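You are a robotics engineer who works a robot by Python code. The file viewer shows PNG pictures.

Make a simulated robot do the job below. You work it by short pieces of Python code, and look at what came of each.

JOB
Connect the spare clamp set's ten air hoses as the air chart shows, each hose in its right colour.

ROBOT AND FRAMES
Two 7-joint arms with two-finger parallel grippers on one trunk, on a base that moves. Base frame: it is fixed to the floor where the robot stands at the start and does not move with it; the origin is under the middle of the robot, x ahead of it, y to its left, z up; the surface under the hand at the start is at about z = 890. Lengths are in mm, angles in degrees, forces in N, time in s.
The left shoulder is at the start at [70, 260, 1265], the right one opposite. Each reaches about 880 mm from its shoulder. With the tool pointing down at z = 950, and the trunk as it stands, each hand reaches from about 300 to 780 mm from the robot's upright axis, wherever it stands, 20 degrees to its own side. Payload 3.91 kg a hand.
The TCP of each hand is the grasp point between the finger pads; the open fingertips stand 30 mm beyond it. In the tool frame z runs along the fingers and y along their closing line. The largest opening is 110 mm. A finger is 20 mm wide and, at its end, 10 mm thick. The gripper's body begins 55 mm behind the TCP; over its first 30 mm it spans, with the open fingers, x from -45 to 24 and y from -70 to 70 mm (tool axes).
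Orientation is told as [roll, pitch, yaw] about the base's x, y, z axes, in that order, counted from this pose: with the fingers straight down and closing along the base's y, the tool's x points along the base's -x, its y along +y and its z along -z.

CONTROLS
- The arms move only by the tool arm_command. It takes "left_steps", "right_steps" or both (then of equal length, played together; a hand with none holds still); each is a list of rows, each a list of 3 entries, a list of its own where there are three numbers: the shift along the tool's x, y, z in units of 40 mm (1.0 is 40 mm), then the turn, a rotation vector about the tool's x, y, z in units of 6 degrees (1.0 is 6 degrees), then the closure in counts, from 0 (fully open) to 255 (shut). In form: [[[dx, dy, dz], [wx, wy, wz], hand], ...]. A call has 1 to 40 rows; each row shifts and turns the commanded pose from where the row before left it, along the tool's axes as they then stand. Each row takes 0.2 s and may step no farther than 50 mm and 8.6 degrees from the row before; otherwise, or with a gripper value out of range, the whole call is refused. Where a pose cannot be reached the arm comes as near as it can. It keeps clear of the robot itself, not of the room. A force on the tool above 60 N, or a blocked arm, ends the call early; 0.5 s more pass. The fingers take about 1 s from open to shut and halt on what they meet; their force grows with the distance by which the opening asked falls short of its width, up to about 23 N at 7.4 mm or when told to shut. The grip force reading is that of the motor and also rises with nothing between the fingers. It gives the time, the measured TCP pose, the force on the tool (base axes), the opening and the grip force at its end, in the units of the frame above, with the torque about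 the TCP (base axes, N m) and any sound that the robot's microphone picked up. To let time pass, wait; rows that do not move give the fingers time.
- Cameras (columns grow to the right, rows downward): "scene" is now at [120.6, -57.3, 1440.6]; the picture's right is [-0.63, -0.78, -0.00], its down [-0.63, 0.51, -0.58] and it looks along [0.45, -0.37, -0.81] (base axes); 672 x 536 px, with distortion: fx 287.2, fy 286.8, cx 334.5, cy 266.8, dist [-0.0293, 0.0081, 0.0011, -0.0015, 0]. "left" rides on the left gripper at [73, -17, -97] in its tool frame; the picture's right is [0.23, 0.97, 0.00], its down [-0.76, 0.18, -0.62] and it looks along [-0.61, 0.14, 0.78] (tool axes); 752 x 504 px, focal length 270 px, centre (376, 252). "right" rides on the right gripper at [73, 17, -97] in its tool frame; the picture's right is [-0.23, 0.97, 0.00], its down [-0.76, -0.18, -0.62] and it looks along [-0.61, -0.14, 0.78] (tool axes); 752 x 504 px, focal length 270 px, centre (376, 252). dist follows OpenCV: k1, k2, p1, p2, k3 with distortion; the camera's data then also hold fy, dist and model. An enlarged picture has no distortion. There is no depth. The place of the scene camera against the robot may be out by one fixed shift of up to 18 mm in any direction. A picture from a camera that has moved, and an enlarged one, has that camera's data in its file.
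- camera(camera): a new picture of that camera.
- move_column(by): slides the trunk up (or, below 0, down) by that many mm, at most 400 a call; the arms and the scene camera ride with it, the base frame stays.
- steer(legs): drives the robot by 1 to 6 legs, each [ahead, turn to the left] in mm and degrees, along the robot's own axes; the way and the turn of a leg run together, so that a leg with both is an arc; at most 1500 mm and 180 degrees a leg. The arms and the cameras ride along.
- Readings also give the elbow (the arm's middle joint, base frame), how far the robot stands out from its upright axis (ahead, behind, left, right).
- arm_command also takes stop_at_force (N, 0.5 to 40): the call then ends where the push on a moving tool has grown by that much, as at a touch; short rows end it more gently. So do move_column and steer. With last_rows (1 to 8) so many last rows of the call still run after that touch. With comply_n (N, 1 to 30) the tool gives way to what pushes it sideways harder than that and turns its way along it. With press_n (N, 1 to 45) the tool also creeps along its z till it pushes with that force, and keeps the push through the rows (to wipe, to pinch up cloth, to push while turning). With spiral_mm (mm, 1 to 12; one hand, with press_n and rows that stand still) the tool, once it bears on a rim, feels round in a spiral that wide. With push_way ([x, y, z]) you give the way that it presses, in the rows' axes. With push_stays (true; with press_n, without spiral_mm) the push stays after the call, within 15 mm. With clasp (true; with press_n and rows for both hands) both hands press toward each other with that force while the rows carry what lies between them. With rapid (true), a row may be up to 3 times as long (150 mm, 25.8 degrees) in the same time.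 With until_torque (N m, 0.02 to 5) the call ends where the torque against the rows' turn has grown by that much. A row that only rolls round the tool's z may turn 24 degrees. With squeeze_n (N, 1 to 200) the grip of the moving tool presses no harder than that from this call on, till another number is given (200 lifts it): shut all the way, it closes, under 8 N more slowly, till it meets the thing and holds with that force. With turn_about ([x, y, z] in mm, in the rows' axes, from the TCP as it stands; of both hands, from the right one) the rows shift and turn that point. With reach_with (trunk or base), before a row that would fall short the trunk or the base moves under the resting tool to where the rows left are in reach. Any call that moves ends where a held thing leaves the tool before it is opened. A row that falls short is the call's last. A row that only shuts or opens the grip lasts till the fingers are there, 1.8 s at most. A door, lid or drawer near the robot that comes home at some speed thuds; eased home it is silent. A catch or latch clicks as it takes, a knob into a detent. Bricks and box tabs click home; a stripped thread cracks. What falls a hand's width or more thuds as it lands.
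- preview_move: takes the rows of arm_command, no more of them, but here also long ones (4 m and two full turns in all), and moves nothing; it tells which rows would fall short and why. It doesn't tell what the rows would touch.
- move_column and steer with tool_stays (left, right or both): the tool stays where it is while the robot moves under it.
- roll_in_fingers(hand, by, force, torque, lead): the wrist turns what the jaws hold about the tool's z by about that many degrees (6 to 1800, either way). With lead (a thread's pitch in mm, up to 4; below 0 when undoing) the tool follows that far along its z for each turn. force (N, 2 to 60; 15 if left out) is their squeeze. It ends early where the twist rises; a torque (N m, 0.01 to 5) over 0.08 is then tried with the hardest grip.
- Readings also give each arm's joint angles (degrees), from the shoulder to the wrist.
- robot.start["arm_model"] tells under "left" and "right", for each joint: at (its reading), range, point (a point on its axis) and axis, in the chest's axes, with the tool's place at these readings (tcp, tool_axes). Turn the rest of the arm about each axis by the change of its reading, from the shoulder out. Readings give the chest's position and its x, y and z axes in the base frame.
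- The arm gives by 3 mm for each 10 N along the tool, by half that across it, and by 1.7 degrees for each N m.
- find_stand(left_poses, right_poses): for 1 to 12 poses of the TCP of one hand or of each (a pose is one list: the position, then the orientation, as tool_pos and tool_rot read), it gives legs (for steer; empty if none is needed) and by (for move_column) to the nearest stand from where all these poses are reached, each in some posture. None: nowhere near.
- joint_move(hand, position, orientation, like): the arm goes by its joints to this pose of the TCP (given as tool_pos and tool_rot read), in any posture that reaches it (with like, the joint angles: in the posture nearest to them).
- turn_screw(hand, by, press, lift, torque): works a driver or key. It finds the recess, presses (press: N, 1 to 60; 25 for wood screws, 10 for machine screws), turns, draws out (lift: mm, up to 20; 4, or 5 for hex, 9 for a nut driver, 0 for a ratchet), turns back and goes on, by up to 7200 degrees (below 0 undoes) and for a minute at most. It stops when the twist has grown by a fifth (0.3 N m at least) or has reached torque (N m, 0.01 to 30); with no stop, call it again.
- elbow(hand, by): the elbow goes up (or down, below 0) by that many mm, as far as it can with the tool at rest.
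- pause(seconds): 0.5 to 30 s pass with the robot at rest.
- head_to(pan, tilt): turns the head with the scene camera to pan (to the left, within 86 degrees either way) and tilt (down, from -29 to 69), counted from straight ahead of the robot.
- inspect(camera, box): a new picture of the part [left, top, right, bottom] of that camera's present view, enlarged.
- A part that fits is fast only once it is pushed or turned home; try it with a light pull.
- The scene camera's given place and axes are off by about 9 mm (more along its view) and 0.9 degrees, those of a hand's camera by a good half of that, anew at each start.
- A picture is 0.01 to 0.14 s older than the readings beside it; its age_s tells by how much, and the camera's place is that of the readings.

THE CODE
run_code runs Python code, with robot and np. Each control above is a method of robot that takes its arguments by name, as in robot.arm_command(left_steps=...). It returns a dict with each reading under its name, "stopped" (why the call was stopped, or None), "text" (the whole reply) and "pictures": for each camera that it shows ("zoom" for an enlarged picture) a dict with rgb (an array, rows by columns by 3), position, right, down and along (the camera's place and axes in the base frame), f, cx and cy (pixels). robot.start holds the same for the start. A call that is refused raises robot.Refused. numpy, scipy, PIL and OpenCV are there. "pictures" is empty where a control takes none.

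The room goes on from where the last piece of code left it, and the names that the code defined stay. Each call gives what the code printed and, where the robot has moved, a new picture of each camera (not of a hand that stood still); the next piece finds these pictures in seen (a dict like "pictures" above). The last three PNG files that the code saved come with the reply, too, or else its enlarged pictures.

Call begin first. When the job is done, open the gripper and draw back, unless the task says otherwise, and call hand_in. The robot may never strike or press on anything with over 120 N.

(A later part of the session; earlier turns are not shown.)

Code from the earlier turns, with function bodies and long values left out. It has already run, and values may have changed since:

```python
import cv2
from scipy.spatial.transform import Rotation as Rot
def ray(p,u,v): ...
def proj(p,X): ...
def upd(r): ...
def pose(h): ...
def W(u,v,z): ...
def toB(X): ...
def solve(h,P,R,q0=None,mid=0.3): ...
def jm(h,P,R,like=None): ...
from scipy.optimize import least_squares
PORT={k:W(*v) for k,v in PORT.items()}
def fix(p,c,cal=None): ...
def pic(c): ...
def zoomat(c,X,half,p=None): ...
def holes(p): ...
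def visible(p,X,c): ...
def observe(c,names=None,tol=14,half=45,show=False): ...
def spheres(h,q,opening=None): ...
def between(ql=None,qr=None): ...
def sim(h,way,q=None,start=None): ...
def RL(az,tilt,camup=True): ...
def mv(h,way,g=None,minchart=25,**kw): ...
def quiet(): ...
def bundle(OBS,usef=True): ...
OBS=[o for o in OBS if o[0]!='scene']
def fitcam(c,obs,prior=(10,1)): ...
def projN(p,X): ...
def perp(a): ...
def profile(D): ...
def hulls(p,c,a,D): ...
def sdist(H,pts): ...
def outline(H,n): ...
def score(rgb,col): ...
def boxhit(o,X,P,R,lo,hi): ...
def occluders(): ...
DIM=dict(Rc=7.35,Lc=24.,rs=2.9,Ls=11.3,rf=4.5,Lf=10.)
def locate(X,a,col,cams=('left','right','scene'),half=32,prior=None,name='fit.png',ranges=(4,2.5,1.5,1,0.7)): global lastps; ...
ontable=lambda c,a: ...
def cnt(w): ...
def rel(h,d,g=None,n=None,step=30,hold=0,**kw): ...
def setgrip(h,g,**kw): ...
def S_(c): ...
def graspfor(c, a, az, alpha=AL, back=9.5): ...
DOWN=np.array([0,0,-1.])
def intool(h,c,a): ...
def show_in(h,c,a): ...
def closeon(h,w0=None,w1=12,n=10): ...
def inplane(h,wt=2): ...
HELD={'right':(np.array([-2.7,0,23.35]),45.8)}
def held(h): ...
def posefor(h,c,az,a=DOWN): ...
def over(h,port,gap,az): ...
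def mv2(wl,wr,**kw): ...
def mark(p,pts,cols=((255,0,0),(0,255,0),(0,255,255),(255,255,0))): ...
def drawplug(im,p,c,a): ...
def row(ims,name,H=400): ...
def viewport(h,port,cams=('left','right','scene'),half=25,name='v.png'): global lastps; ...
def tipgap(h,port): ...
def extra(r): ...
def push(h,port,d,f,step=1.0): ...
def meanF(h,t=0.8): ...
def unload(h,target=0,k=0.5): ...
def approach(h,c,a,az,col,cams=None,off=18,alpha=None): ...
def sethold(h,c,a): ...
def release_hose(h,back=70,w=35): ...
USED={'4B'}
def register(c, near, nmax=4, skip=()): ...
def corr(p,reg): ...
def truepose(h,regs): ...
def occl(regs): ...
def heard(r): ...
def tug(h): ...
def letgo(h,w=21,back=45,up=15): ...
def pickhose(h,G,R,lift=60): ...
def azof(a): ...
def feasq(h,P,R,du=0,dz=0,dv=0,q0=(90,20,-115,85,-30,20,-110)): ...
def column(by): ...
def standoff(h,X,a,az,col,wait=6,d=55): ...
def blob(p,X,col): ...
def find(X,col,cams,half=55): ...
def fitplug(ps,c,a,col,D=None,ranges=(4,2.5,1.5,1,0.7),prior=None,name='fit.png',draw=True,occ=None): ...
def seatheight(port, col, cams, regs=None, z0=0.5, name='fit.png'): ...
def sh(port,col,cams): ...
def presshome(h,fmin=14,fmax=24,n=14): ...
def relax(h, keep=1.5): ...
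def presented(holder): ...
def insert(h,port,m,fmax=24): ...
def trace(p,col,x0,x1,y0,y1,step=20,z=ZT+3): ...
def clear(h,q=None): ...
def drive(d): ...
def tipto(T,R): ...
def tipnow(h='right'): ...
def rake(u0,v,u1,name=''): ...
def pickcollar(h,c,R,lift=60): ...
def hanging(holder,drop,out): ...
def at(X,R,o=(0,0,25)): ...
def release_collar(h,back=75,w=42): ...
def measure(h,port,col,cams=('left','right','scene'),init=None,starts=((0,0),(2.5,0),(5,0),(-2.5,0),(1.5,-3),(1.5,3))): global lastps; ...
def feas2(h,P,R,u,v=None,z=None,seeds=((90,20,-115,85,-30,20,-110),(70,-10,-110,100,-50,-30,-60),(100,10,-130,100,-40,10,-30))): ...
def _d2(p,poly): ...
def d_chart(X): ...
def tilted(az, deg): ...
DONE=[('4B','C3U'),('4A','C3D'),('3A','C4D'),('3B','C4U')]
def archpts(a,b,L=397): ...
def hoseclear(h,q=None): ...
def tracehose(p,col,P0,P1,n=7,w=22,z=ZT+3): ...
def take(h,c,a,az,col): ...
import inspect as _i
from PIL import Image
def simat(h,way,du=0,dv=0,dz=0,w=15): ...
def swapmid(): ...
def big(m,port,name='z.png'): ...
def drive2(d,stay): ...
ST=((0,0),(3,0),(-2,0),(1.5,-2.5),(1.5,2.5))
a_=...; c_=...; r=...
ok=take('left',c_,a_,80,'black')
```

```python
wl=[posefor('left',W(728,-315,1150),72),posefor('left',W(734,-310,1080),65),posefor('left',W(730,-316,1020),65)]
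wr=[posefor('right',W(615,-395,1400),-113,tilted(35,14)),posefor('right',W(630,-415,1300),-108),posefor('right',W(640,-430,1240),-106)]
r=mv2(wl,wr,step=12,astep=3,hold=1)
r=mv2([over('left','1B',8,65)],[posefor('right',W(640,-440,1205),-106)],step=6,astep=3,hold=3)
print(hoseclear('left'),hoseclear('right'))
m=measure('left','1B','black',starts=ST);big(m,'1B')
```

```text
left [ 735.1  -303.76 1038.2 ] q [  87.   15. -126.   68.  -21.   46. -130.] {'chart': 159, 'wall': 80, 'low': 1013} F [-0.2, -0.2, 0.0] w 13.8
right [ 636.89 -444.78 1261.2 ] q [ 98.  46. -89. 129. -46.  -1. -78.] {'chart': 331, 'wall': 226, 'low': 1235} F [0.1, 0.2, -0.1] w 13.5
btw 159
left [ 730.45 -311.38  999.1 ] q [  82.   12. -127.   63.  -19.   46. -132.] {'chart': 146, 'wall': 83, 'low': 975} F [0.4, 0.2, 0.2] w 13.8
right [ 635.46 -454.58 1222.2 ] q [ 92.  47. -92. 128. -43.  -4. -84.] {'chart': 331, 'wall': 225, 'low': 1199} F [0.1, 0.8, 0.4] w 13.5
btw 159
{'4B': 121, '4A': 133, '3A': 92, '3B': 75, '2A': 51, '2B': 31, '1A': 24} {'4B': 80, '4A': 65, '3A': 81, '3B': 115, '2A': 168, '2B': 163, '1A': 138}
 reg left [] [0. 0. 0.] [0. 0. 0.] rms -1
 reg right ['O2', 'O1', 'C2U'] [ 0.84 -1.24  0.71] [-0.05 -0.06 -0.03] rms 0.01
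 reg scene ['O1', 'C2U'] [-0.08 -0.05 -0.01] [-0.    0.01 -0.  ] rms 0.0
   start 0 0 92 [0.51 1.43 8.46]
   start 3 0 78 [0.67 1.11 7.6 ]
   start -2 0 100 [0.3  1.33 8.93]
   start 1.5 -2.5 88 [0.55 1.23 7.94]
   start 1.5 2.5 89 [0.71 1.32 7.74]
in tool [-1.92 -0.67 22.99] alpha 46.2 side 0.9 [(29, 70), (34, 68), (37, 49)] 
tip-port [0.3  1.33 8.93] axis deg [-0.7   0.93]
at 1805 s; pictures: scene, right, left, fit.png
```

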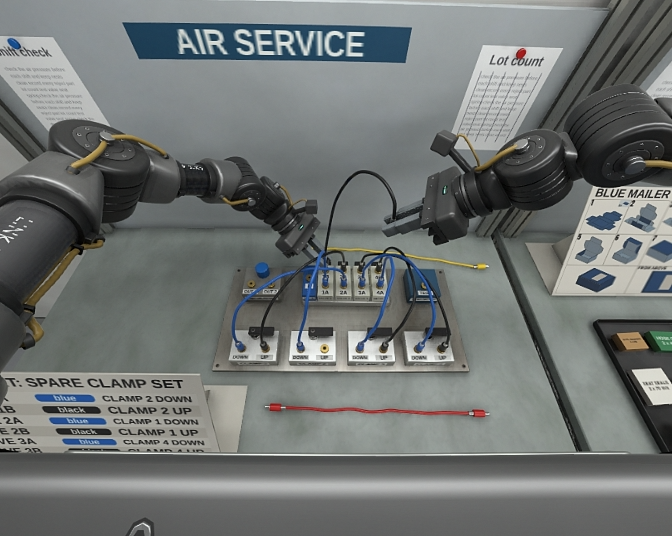

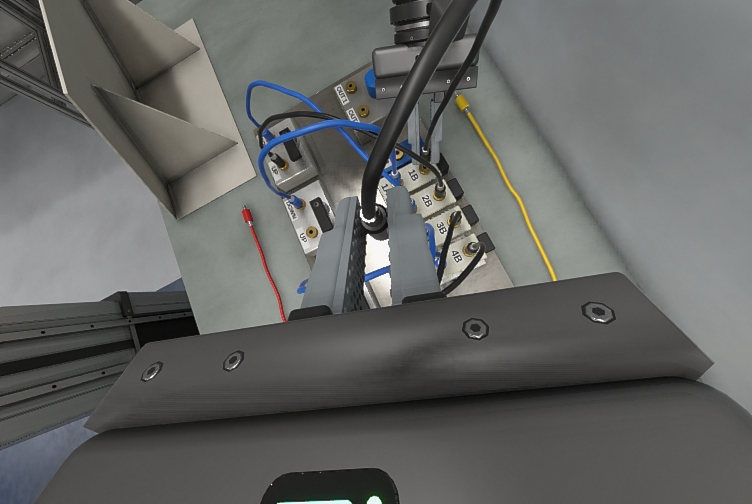

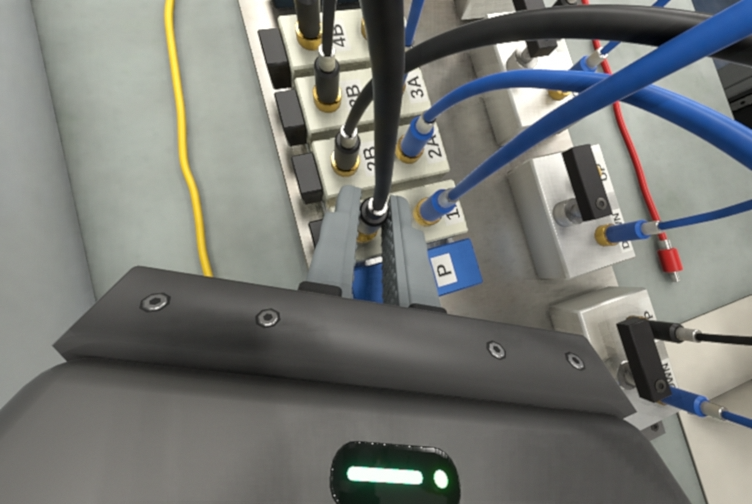

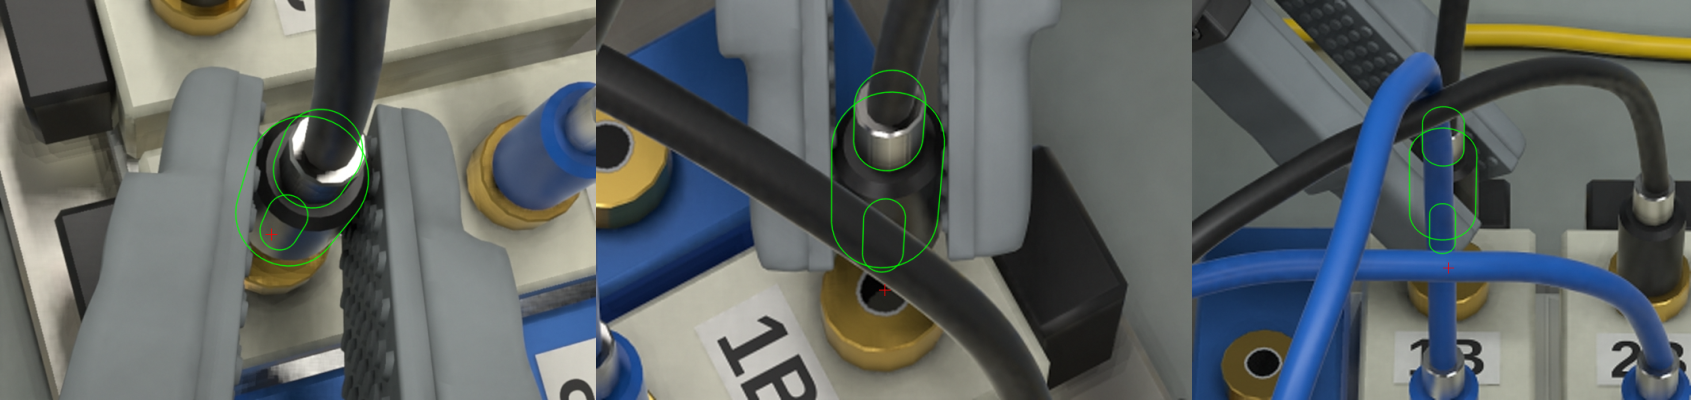

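```python
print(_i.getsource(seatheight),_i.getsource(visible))
COL={k:('blue' if k.endswith('A') or k.endswith('D') else 'black') for k in PORT};COL.update(P='red',O1='red',O2='yellow',TEST='yellow')
register0=register
def register(c,near,nmax=4,skip=(),nplug=4):
    p=pic(c);occ=occluders();free=lambda X:visible(p,X,c) and not any(boxhit(p['position'],X[None],*b_)[0] for b_ in occ)
    names=[k for k in PORT if k not in USED and k not in skip and free(PORT[k])]
    names.sort(key=lambda k:np.linalg.norm(PORT[k]-near));n0=len(OBS);observe(c,names[:nmax],tol=5,half=30) if names else None
    obs=OBS[n0:];del OBS[n0:];o0=p['position']
    rays=[(ray(fix(o[1],c),o[3],o[4]),PORT[o[2]],0.07) for o in obs];used=[o[2] for o in obs]
    cand=sorted([k for k in USED if k not in skip and free(PORT[k]+[0,0,12])],key=lambda k:np.linalg.norm(PORT[k]-near));n=0
    for k in cand[:nplug+3]:
        X=PORT[k]+[0,0,12.1];z=zoomat(c,X,27,p);d=X-o0;d/=np.linalg.norm(d)
        cc,aa,inl=fitplug([z],X,DOWN,COL[k],prior=lambda c_,a_:np.r_[(c_-X)@d*3,a_[:2]*100],ranges=(2.5,1.5,1,0.6),draw=False)
        if inl[0][1]>50 and inl[0][0]>0.68*inl[0][1]:
            e=cc-o0;rays.append(((o0,e/np.linalg.norm(e)),X,0.18));used.append(k+'*');n+=1
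            if n>=nplug:break
    def res(x):
        Q=Rot.from_rotvec(np.radians(x[3:]));r=[np.cross(X-o-x[:3],Q.apply(d))/s_ for (o,d),X,s_ in rays]
        return np.concatenate(r+[x[:3]/0.7,x[3:]/0.07])
    s=least_squares(res,np.zeros(6),loss='soft_l1',f_scale=2)
    print(' reg',c,used,toB(s.x[:3]),s.x[3:],'res',[round(float(np.linalg.norm(s.fun[3*i:3*i+3])*rays[i][2]),2) for i in range(len(rays))])
    return Rot.from_rotvec(np.radians(s.x[3:])).as_matrix(),s.x[:3],o0
r=mv('right',[posefor('right',W(690,-450,1215),-100)],step=8,hold=3);print(hoseclear('right'))
m=measure('left','1B','black',cams=('left','right'),starts=ST);big(m,'1B')
```

```text
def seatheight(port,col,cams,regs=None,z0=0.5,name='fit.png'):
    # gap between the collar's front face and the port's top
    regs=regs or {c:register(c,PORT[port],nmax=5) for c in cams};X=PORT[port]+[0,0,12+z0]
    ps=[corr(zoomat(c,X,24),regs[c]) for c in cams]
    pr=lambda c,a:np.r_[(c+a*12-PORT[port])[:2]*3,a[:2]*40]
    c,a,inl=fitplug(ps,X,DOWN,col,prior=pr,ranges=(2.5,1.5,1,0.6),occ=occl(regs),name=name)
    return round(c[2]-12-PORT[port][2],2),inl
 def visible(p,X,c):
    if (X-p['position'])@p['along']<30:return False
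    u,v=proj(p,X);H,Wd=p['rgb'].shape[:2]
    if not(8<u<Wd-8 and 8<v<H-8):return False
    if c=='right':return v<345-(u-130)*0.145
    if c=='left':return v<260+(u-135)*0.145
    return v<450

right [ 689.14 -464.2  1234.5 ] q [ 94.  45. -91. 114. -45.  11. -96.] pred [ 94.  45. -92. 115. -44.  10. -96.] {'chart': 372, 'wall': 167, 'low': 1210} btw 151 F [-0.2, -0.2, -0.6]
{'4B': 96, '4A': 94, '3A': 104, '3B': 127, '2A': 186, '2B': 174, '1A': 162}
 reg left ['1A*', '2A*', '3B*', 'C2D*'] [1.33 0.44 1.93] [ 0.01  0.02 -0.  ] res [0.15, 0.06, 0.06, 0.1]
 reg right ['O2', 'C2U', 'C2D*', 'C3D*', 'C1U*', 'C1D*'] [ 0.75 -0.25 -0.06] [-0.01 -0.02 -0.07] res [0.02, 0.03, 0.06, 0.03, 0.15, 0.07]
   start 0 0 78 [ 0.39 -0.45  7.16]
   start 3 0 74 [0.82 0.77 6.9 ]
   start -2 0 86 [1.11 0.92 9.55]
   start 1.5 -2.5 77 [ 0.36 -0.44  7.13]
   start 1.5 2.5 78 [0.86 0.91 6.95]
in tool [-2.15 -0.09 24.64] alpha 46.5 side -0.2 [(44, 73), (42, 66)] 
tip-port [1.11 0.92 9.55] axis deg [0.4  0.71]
at 1807 s; pictures: scene, right, fit.png, z.png
```

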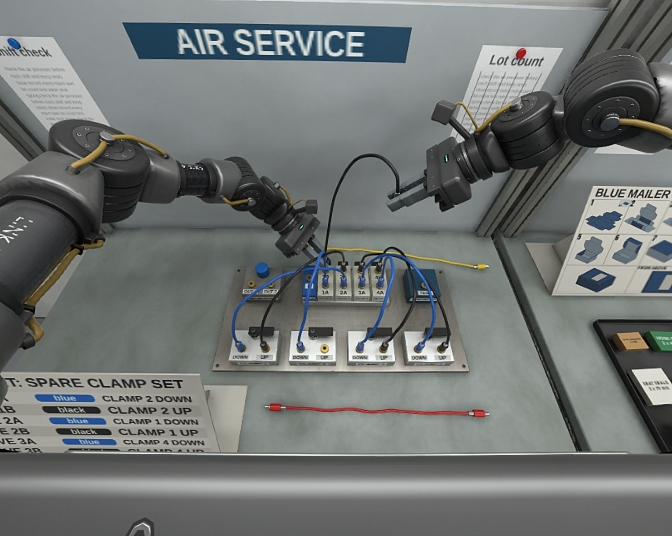

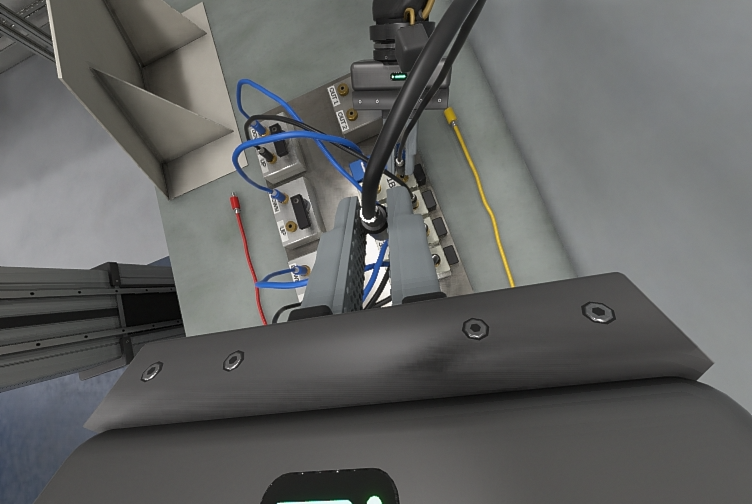

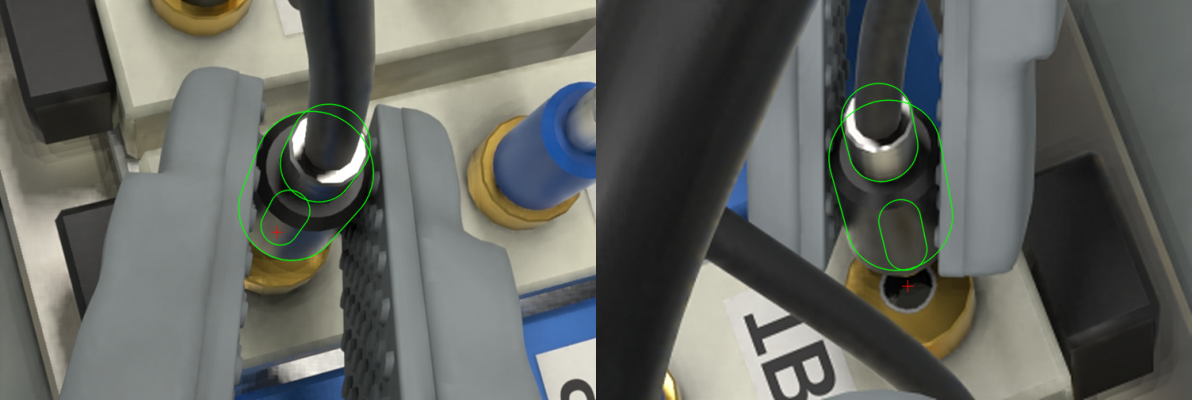

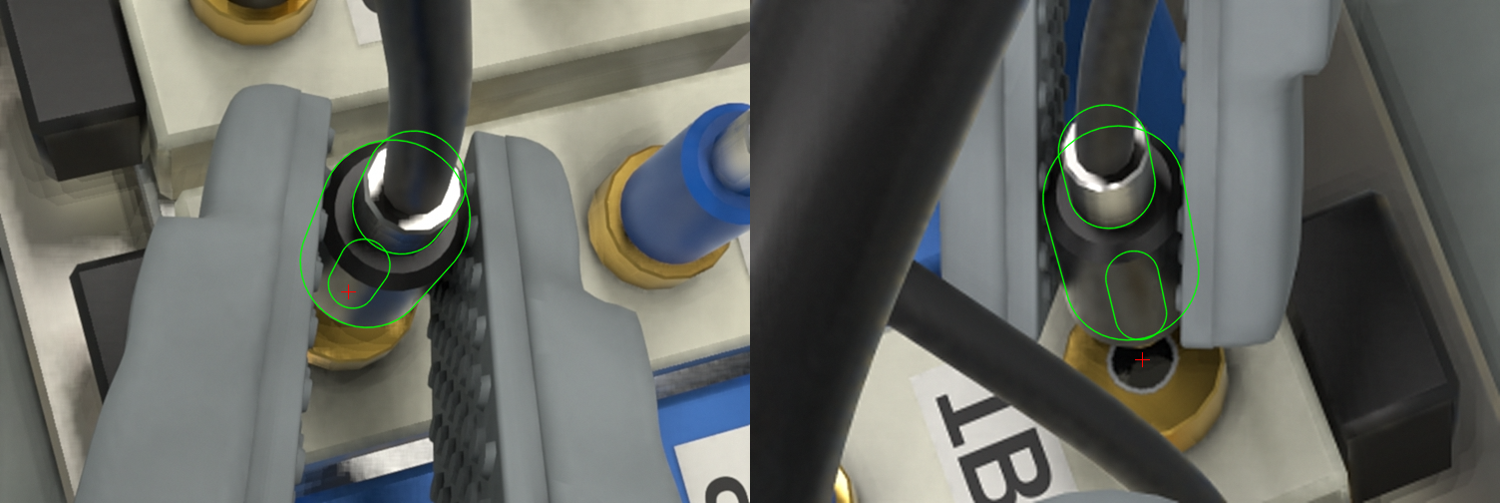

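```python
m['tip']=PORT['1B']+W(0.7,0.3,8.2)
ok=insert('left','1B',m);print(ok)
```

```text
depth:force ['2.2:0.3', '2.4:3.2', '4.7:3.0', '5.5:5.9', '7.9:8.1', '9.8:11.1', '10.4:8.8 snap', '12.7:11.2', '12.7:17.2']
  rest [-1.11 -1.62  1.05]
True
at 1829 s; pictures: scene, left
```

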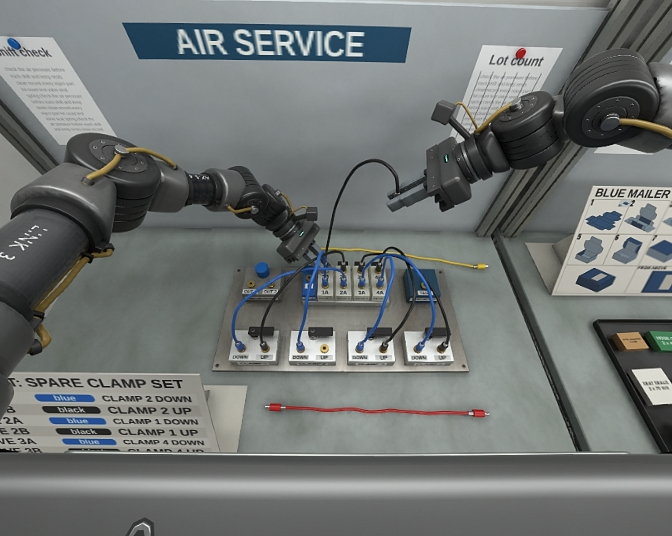

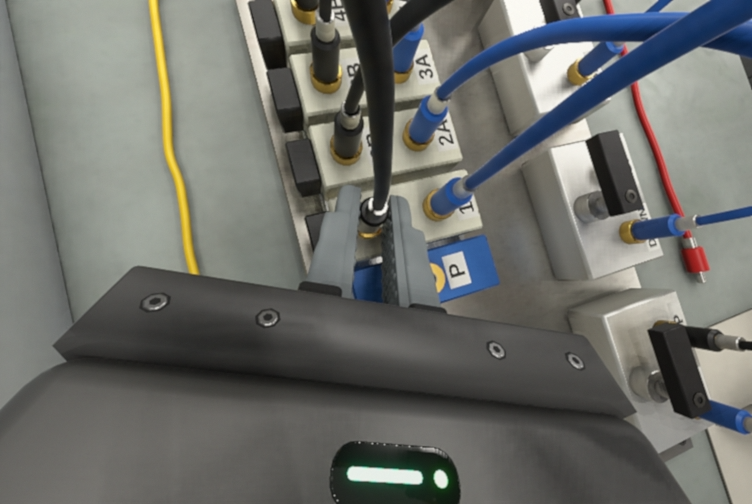

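```python
r=letgo('left',w=24,up=10);USED.add('1B')
P,R=pose('left')
r=mv('left',[(P+W(5,25,60),R),(W(755,-150,1225),RL(74,47))],step=15,hold=1)
print('1B',sh('1B','black',('left','right')))
r=mv('right',[posefor('right',W(625,-395,1190),-112)],step=10,hold=1)
r=drive2(-175,'right')
way=[posefor('right',W(570,-360,1165),-130),posefor('right',W(520,-330,1110),-158),over('right','C2U',60,-162)]
for az in(-155,-162,-170):
    q,e,mn=sim('right',way+[over('right','C2U',-12,az)]);print(az,q,e,mn,hoseclear('right',q))
```

```text
left w 24.7 []
left [ 755.54 -150.29 1224.6 ] q [ 109.   36. -126.   82.  -29.   55. -126.] pred [ 109.   36. -126.   82.  -29.   56. -126.] {'chart': 221, 'wall': 71, 'low': 1198} btw 270 F [-0.7, 0.7, 0.1]
1B (np.float64(0.32), [(68, 90), (54, 93)])
right [ 618.4  -409.82 1210.3 ] q [ 93.  39. -93. 133. -44. -18. -71.] pred [ 91.  39. -92. 133. -45. -18. -72.] {'chart': 282, 'wall': 250, 'low': 1185} btw 238 F [-0.1, -0.2, 0.6]
stand [  -3.34 -347.77 1392.9 ] heading -0.0539396597892825 min clear 72 None []
left [ 578.94 -149.52 1224.5 ] [ 110.   36. -126.   82.  -29.   56. -126.] {'chart': 123, 'wall': 247, 'low': 1200}
right [ 618.94 -407.35 1208.5 ] [ 92.  31. -93.  94. -42.   5. -92.] {'chart': 282, 'wall': 249, 'low': 1185}
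-155 [  78.    5. -127.  101.  -24.  -59.  -42.] 0.1 {'chart': 119, 'wall': 289, 'low': 937, 'other': 154} {'4B': 48, '4A': 13, '3A': 114, '3B': 153, '2A': 117, '2B': 110, '1A': 32}
-162 [  75.    3. -121.   99.  -39.  -63.  -28.] 0.1 {'chart': 119, 'wall': 289, 'low': 937, 'other': 154} {'4B': 56, '4A': 24, '3A': 124, '3B': 164, '2A': 118, '2B': 102, '1A': 31}
-170 [  71.   -1. -115.   95.  -59.  -66.  -11.] 0.1 {'chart': 119, 'wall': 289, 'low': 937, 'other': 154} {'4B': 70, '4A': 38, '3A': 136, '3B': 175, '2A': 122, '2B': 95, '1A': 33}
at 1848 s; pictures: scene, right, left, fit.png
```

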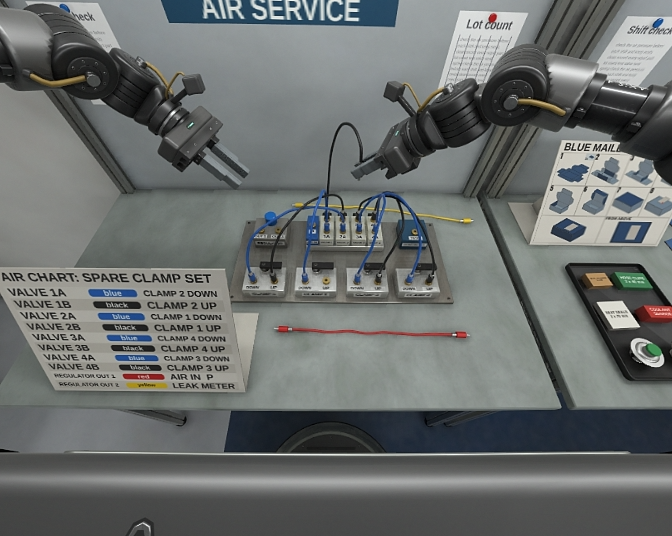

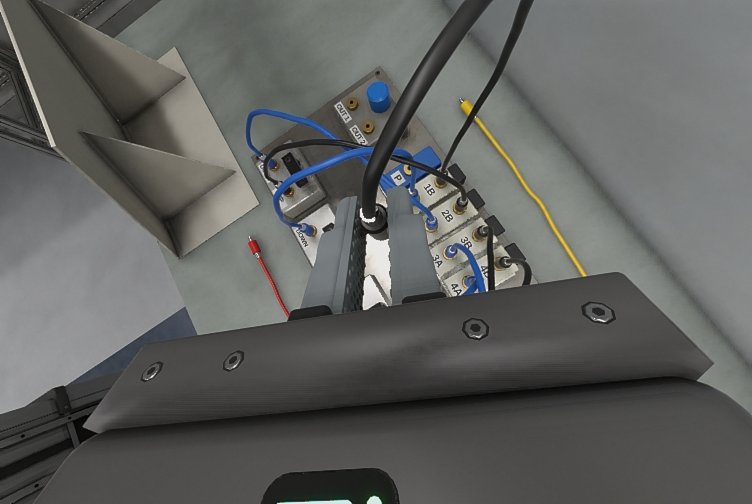

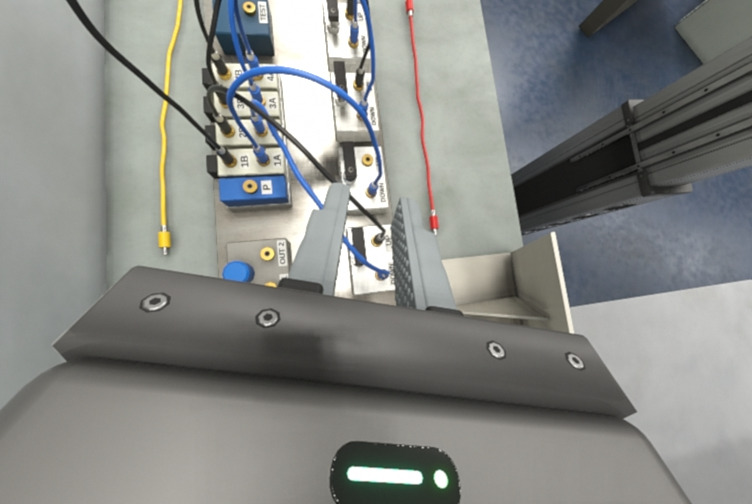

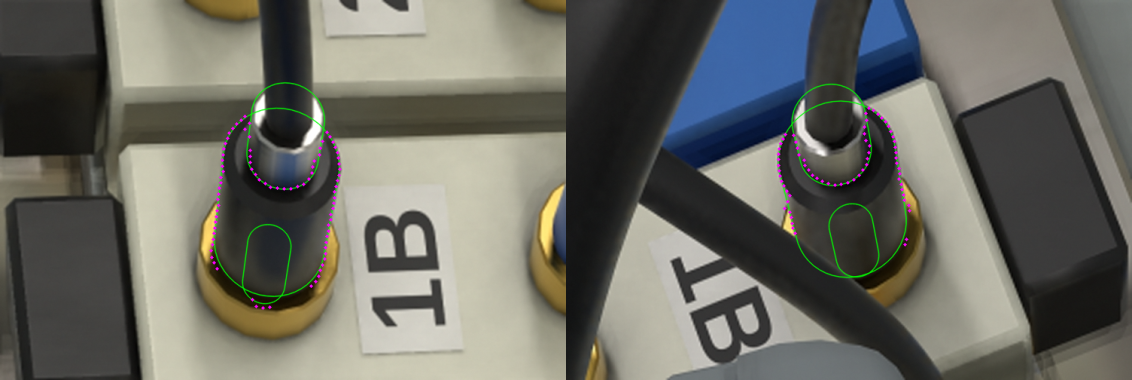

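```python
r=drive2(-45,'both')
r=mv('left',[(W(600,-150,1225),RL(78,47))],hold=1)
way=[posefor('right',W(570,-360,1170),-130),posefor('right',W(515,-328,1115),-160),over('right','C2U',70,-166)]
r=mv('right',way,step=10,astep=3,hold=2);print(hoseclear('right'))
q,e,mn=sim('right',[over('right','C2U',-12,-166)]);print(q,e,mn,hoseclear('right',q))
```

```text
stand [ -47.01 -347.02 1392.2 ] heading 0.04606034021071537 min clear 1000000000 None []
left [ 579.46 -149.75 1224.1 ] [ 107.   30. -128.   68.  -28.   64. -128.] {'chart': 123, 'wall': 246, 'low': 1199}
right [ 620.1  -407.86 1208.4 ] [ 92.  27. -94.  81. -42.  11. -98.] {'chart': 282, 'wall': 249, 'low': 1183}
left [ 598.95 -148.25 1226.3 ] q [ 106.   28. -127.   64.  -28.   64. -125.] pred [ 106.   28. -127.   64.  -28.   64. -125.] {'chart': 138, 'wall': 233, 'low': 1200} btw 201 F [0.5, 0.5, 0.0]
right [ 505.52 -331.43 1044.5 ] q [  80.    4. -107.   99.  -61.  -58.  -18.] pred [  78.    5. -104.   99.  -63.  -59.  -19.] {'chart': 115, 'wall': 388, 'low': 1019} btw 178 F [0.6, -0.2, 0.5]
{'4B': 80, '4A': 49, '3A': 120, '3B': 158, '2A': 101, '2B': 88, '1A': 28}
[  75.    2. -119.   90.  -38.  -58.  -31.] 0.0 {'chart': 117, 'wall': 389, 'low': 937, 'other': 184} {'4B': 62, '4A': 28, '3A': 129, '3B': 168, '2A': 117, '2B': 94, '1A': 28}
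at 1856 s; pictures: scene, right, left
```

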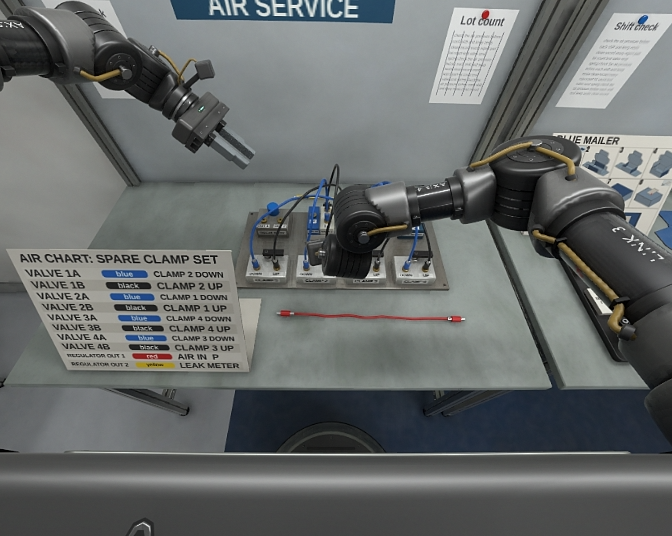

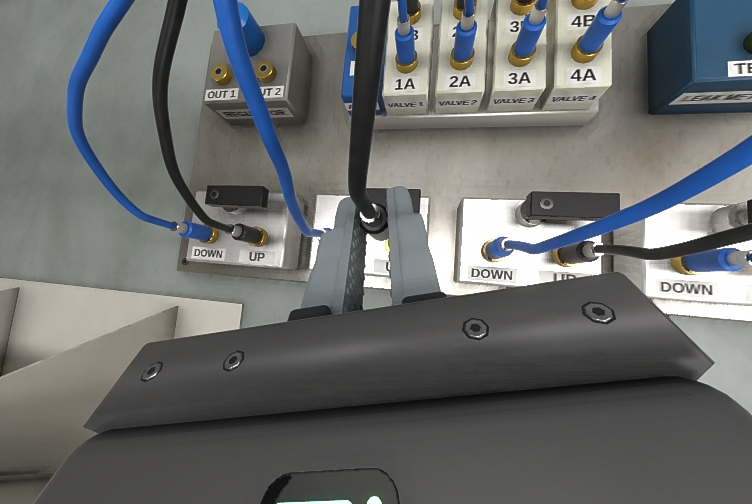

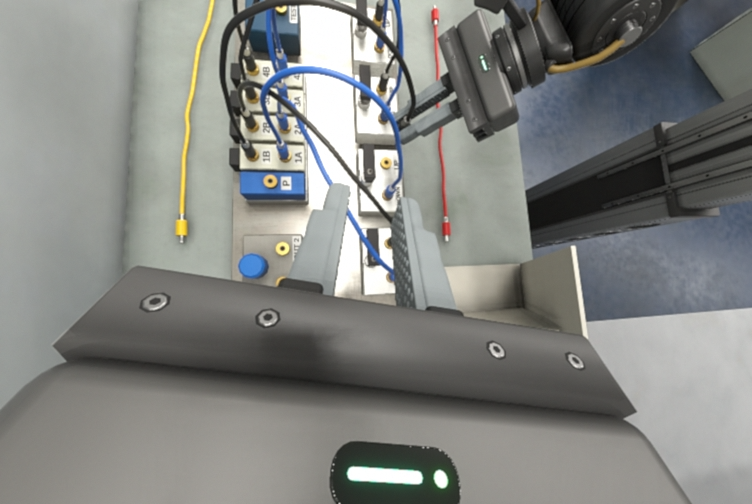

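```python
r=mv('right',[over('right','C2U',8,-166)],step=6,astep=3,hold=3);print(hoseclear('right'))
m=measure('right','C2U','black',cams=('right','left'),starts=ST);big(m,'C2U')
```

```text
right [ 505.47 -330.48  983.4 ] q [  76.    3. -116.   93.  -43.  -59.  -28.] pred [  76.    3. -116.   93.  -43.  -59.  -29.] {'chart': 122, 'wall': 389, 'low': 957} btw 197 F [-0.5, 0.4, 0.0]
{'4B': 64, '4A': 32, '3A': 126, '3B': 163, '2A': 121, '2B': 98, '1A': 28}
 reg right ['O1', 'C2D*', 'C3D*', 'C1U*', 'C3U*'] [-0.88  0.55 -0.76] [ 0.03  0.08 -0.  ] res [0.03, 0.1, 0.26, 0.16, 0.23]
 reg left ['P', 'O2', 'C2D*', '1A*', '2A*', '3A*'] [-0.47 -0.55  0.5 ] [-0.1   0.03 -0.07] res [0.02, 0.0, 0.15, 0.12, 0.18, 0.14]
   start 0 0 68 [-3.85  0.59 10.6 ]
   start 3 0 33 [0.21 2.22 7.37]
   start -2 0 49 [-0.36  2.41 12.1 ]
   start 1.5 -2.5 68 [ 0.37  3.66 10.38]
   start 1.5 2.5 55 [-4.03  0.8   7.47]
in tool [-3.11 -0.29 21.89] alpha 49.2 side -0.1 [(34, 64), (34, 54)] 
tip-port [-3.85  0.59 10.6 ] axis deg [-3.08 -0.76]
at 1859 s; pictures: scene, right, fit.png, z.png
```

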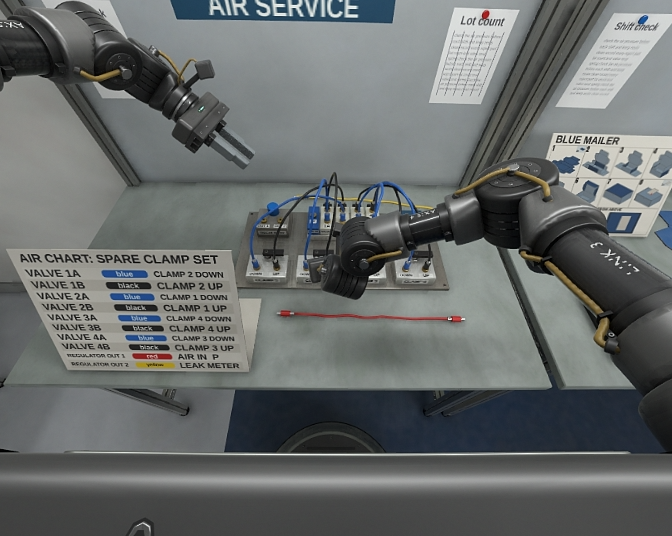

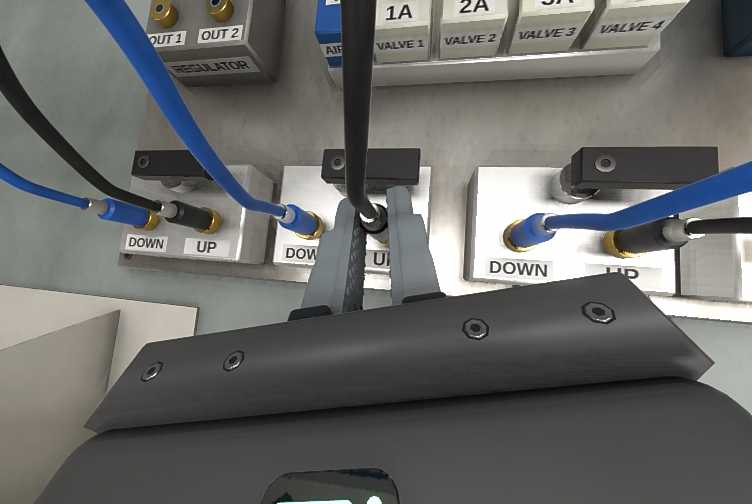

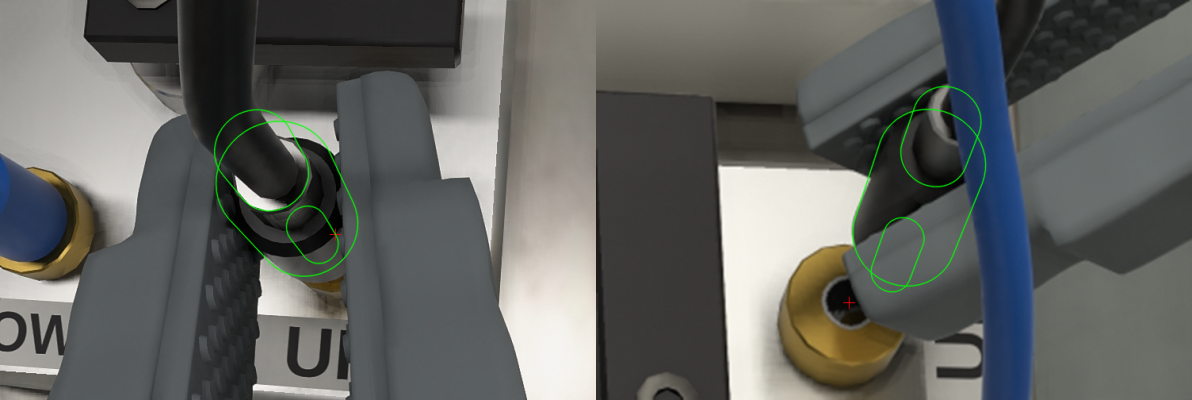

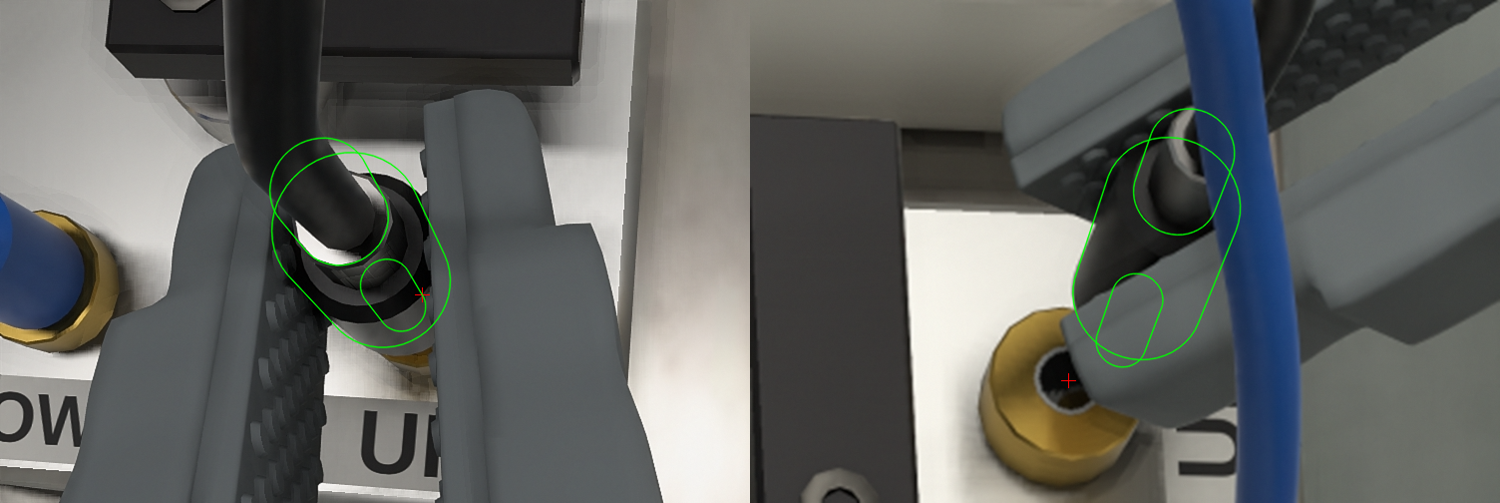

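```python
def campos(h,P,R): return P+R@np.array([73,-17 if h=='left' else 17,-97.])
def viewscore(cp,pts,extra=()):
    A=np.vstack([archpts(a,b) for a,b in list(DONE)+list(extra)]);A=np.vstack([A,(A[1:]+A[:-1])/2]);occ=occluders();out=[]
    for X in pts:
        d=cp-X;L=np.linalg.norm(d);d=d/L;t=(A-X)@d;ok=t>25
        dist=np.linalg.norm((A-X)-np.outer(t,d),axis=1)[ok].min()
        out.append((round(dist),any(boxhit(cp,X[None],*b_)[0] for b_ in occ[3:])))
    return out
c0,a0=held('right');pts=[c0+a0*22,c0+a0*10,c0-a0*10]
for u in(600,640,680,720):
  for v in(-150,-200,-250,-300):
    for z in(1200,):
        P=W(u,v,z);R=RL(70,45);q,e,mn=sim('left',[(P,R)]);cp=campos('left',P,R)
        print(u,v,z,toB(cp).round(),viewscore(cp,pts,[('1B','C2U')]),e,mn['other'],min(hoseclear('left',q).values()))
```

```text
600 -150 1200 [ 622. -140. 1320.] [(17, True), (14, True), (9, False)] 0.0 191 114
600 -200 1200 [ 622. -190. 1320.] [(14, True), (11, True), (6, False)] 0.0 150 85
600 -250 1200 [ 622. -240. 1320.] [(2, False), (1, False), (5, False)] 0.0 115 54
600 -300 1200 [ 622. -290. 1320.] [(8, False), (7, False), (6, False)] 0.0 89 41
640 -150 1200 [ 662. -140. 1320.] [(15, True), (18, True), (16, False)] 0.1 204 124
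640 -200 1200 [ 662. -190. 1320.] [(16, True), (15, False), (13, False)] 0.1 173 100
640 -250 1200 [ 662. -240. 1320.] [(12, False), (9, False), (5, False)] 0.1 142 47
640 -300 1200 [ 662. -290. 1320.] [(10, False), (10, False), (9, False)] 0.1 121 35
680 -150 1200 [ 702. -140. 1320.] [(4, False), (9, True), (16, False)] 20.4 208 132
680 -200 1200 [ 702. -190. 1320.] [(14, True), (17, False), (15, False)] 21.7 184 103
680 -250 1200 [ 702. -240. 1320.] [(16, False), (15, False), (13, False)] 17.8 160 58
680 -300 1200 [ 702. -290. 1320.] [(4, False), (5, False), (8, False)] 22.0 139 47
720 -150 1200 [ 742. -140. 1320.] [(3, False), (1, True), (8, False)] 61.2 211 125
720 -200 1200 [ 742. -190. 1320.] [(4, False), (9, False), (16, False)] 58.0 187 101
720 -250 1200 [ 742. -240. 1320.] [(16, False), (17, False), (15, False)] 59.2 161 68
720 -300 1200 [ 742. -290. 1320.] [(1, False), (2, False), (3, False)] 60.4 145 53
at 1859 s; pictures: none, as the robot has not moved
```

```python
P=W(675,-250,1200);R=RL(88,45);print(viewscore(campos('left',P,R),pts,[('1B','C2U')]),sim('left',[(P,R)]))
r=mv('left',[(P,R)],step=15,hold=3);print(hoseclear('left'))
m=measure('right','C2U','black',cams=('right','left'),init=(np.array([-3.6,0,22.0]),48.5),starts=ST);big(m,'C2U')
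```

```text
[(15, False), (15, False), (12, False)] (array([  97.,   11., -124.,   40.,  -26.,   62., -114.]), np.float64(0.1), {'chart': 149, 'wall': 170, 'low': 1175, 'other': 169})
left [ 674.38 -251.15 1200.  ] q [  97.   11. -124.   40.  -25.   61. -114.] pred [  97.   11. -124.   40.  -26.   62. -114.] {'chart': 182, 'wall': 170, 'low': 1173} btw 168 F [-0.3, 0.6, -1.0]
{'4B': 196, '4A': 174, '3A': 184, '3B': 203, '2A': 97, '2B': 88, '1A': 64}
 reg right ['O1', 'C2D*', 'C3D*', 'C1U*', 'C1D*'] [-0.92  0.76 -0.51] [-0.01  0.11 -0.  ] res [0.02, 0.13, 0.05, 0.11, 0.07]
 reg left ['C2U', 'C2D*', 'C3D*'] [-0.23 -0.03  0.31] [-0.01  0.04 -0.03] res [0.02, 0.21, 0.05]
   start 0 0 59 [-2.97  0.81  9.44]
   start 3 0 62 [-3.25  0.33  7.11]
   start -2 0 65 [-0.3   1.48 12.72]
   start 1.5 -2.5 56 [-3.36  0.19  7.42]
   start 1.5 2.5 60 [-3.07  0.76  9.31]
in tool [-1.09  0.01 21.1 ] alpha 43.2 side -0.3 [(31, 69), (34, 49)] 
tip-port [-0.3   1.48 12.72] axis deg [2.7  0.85]
at 1862 s; pictures: scene, left, fit.png, z.png
```

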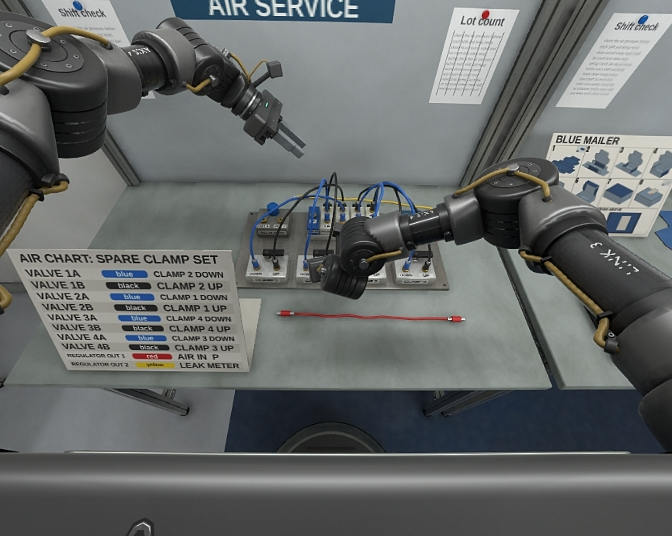

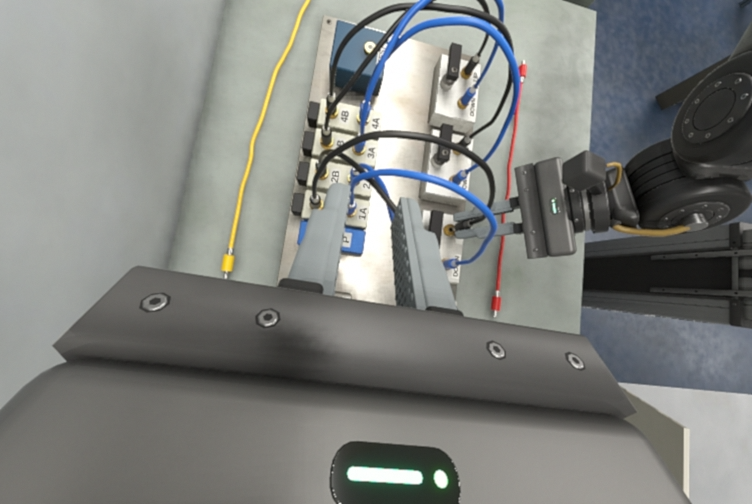

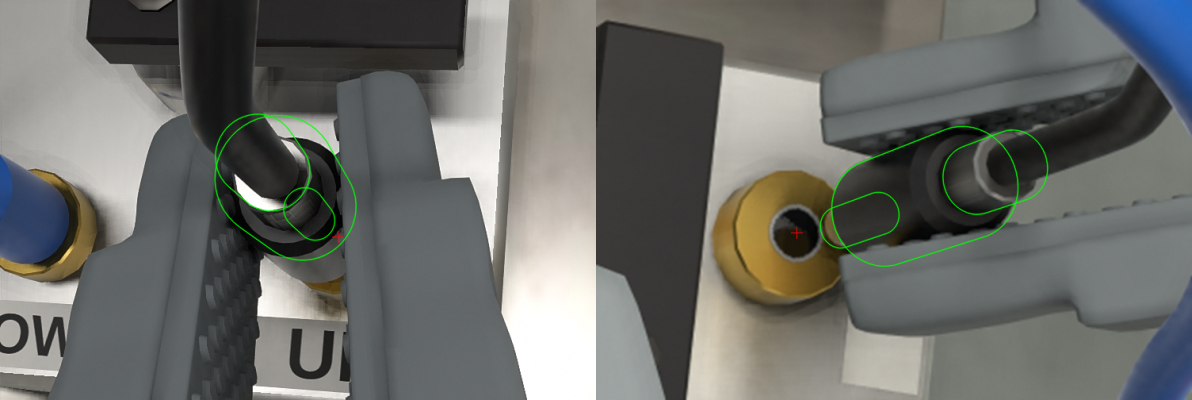

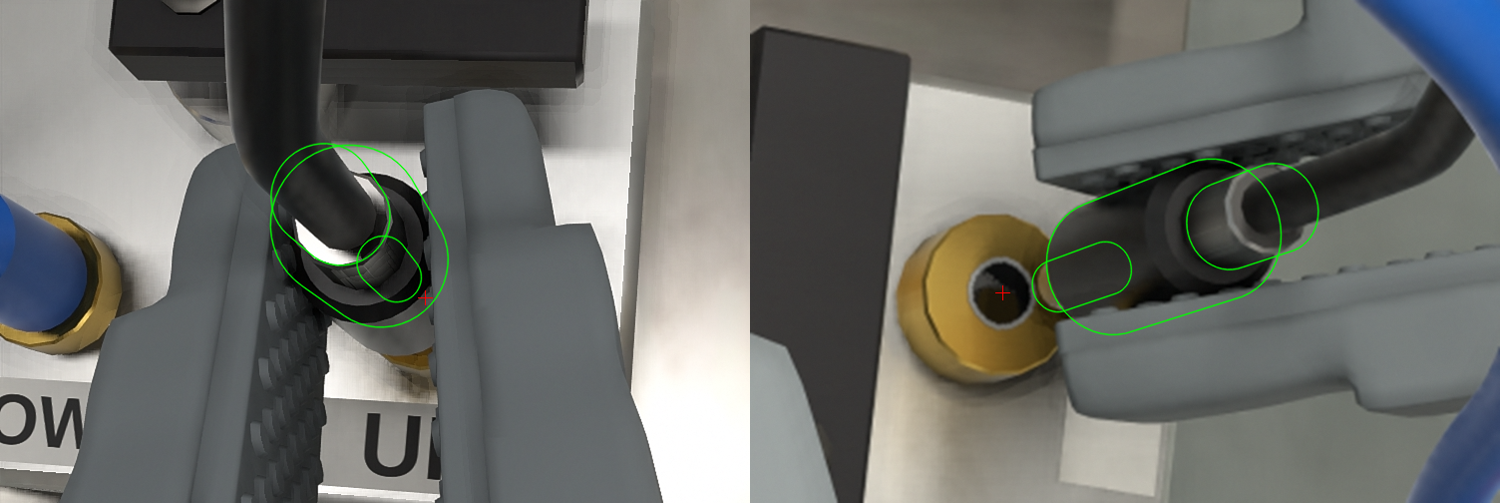

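```python
print(profile(DIM))
def gridim(p,X,half=150,s=3):
    uv=proj(p,X);x0=int(uv[0]-half);y0=int(uv[1]-half);im=p['rgb'][max(y0,0):y0+2*half,max(x0,0):x0+2*half];x0=max(x0,0);y0=max(y0,0)
    im=(255*(im/255.)**0.65).astype(np.uint8);im=cv2.resize(im,None,fx=s,fy=s,interpolation=cv2.INTER_CUBIC)
    for x in range((x0//20+1)*20,x0+2*half,20):
        for y in range((y0//20+1)*20,y0+2*half,20):cv2.circle(im,(int((x-x0+.5)*s),int((y-y0+.5)*s)),1,(255,0,0),-1)
    print('origin',x0,y0,'scale',s);return im,(x0,y0,s)
c0=held('right')[0];G=[gridim(p,c0+[0,0,-3],140,3) for p in lastps]
Image.fromarray(np.hstack([g[0] for g in G])).save('z.png')
```

```text
{'collar': [(12.0, 6.949999999999999), (11.6, 7.35), (-10.0, 7.35), (-12.0, 5.85)], 'stem': [(12.0, 2.9), (23.1, 2.9), (23.8, 2.2)], 'ferr': [(-12.0, 4.5), (-21.3, 4.5)]}
origin 240 97 scale 3
origin 231 110 scale 3
at 1862 s; pictures: z.png
```

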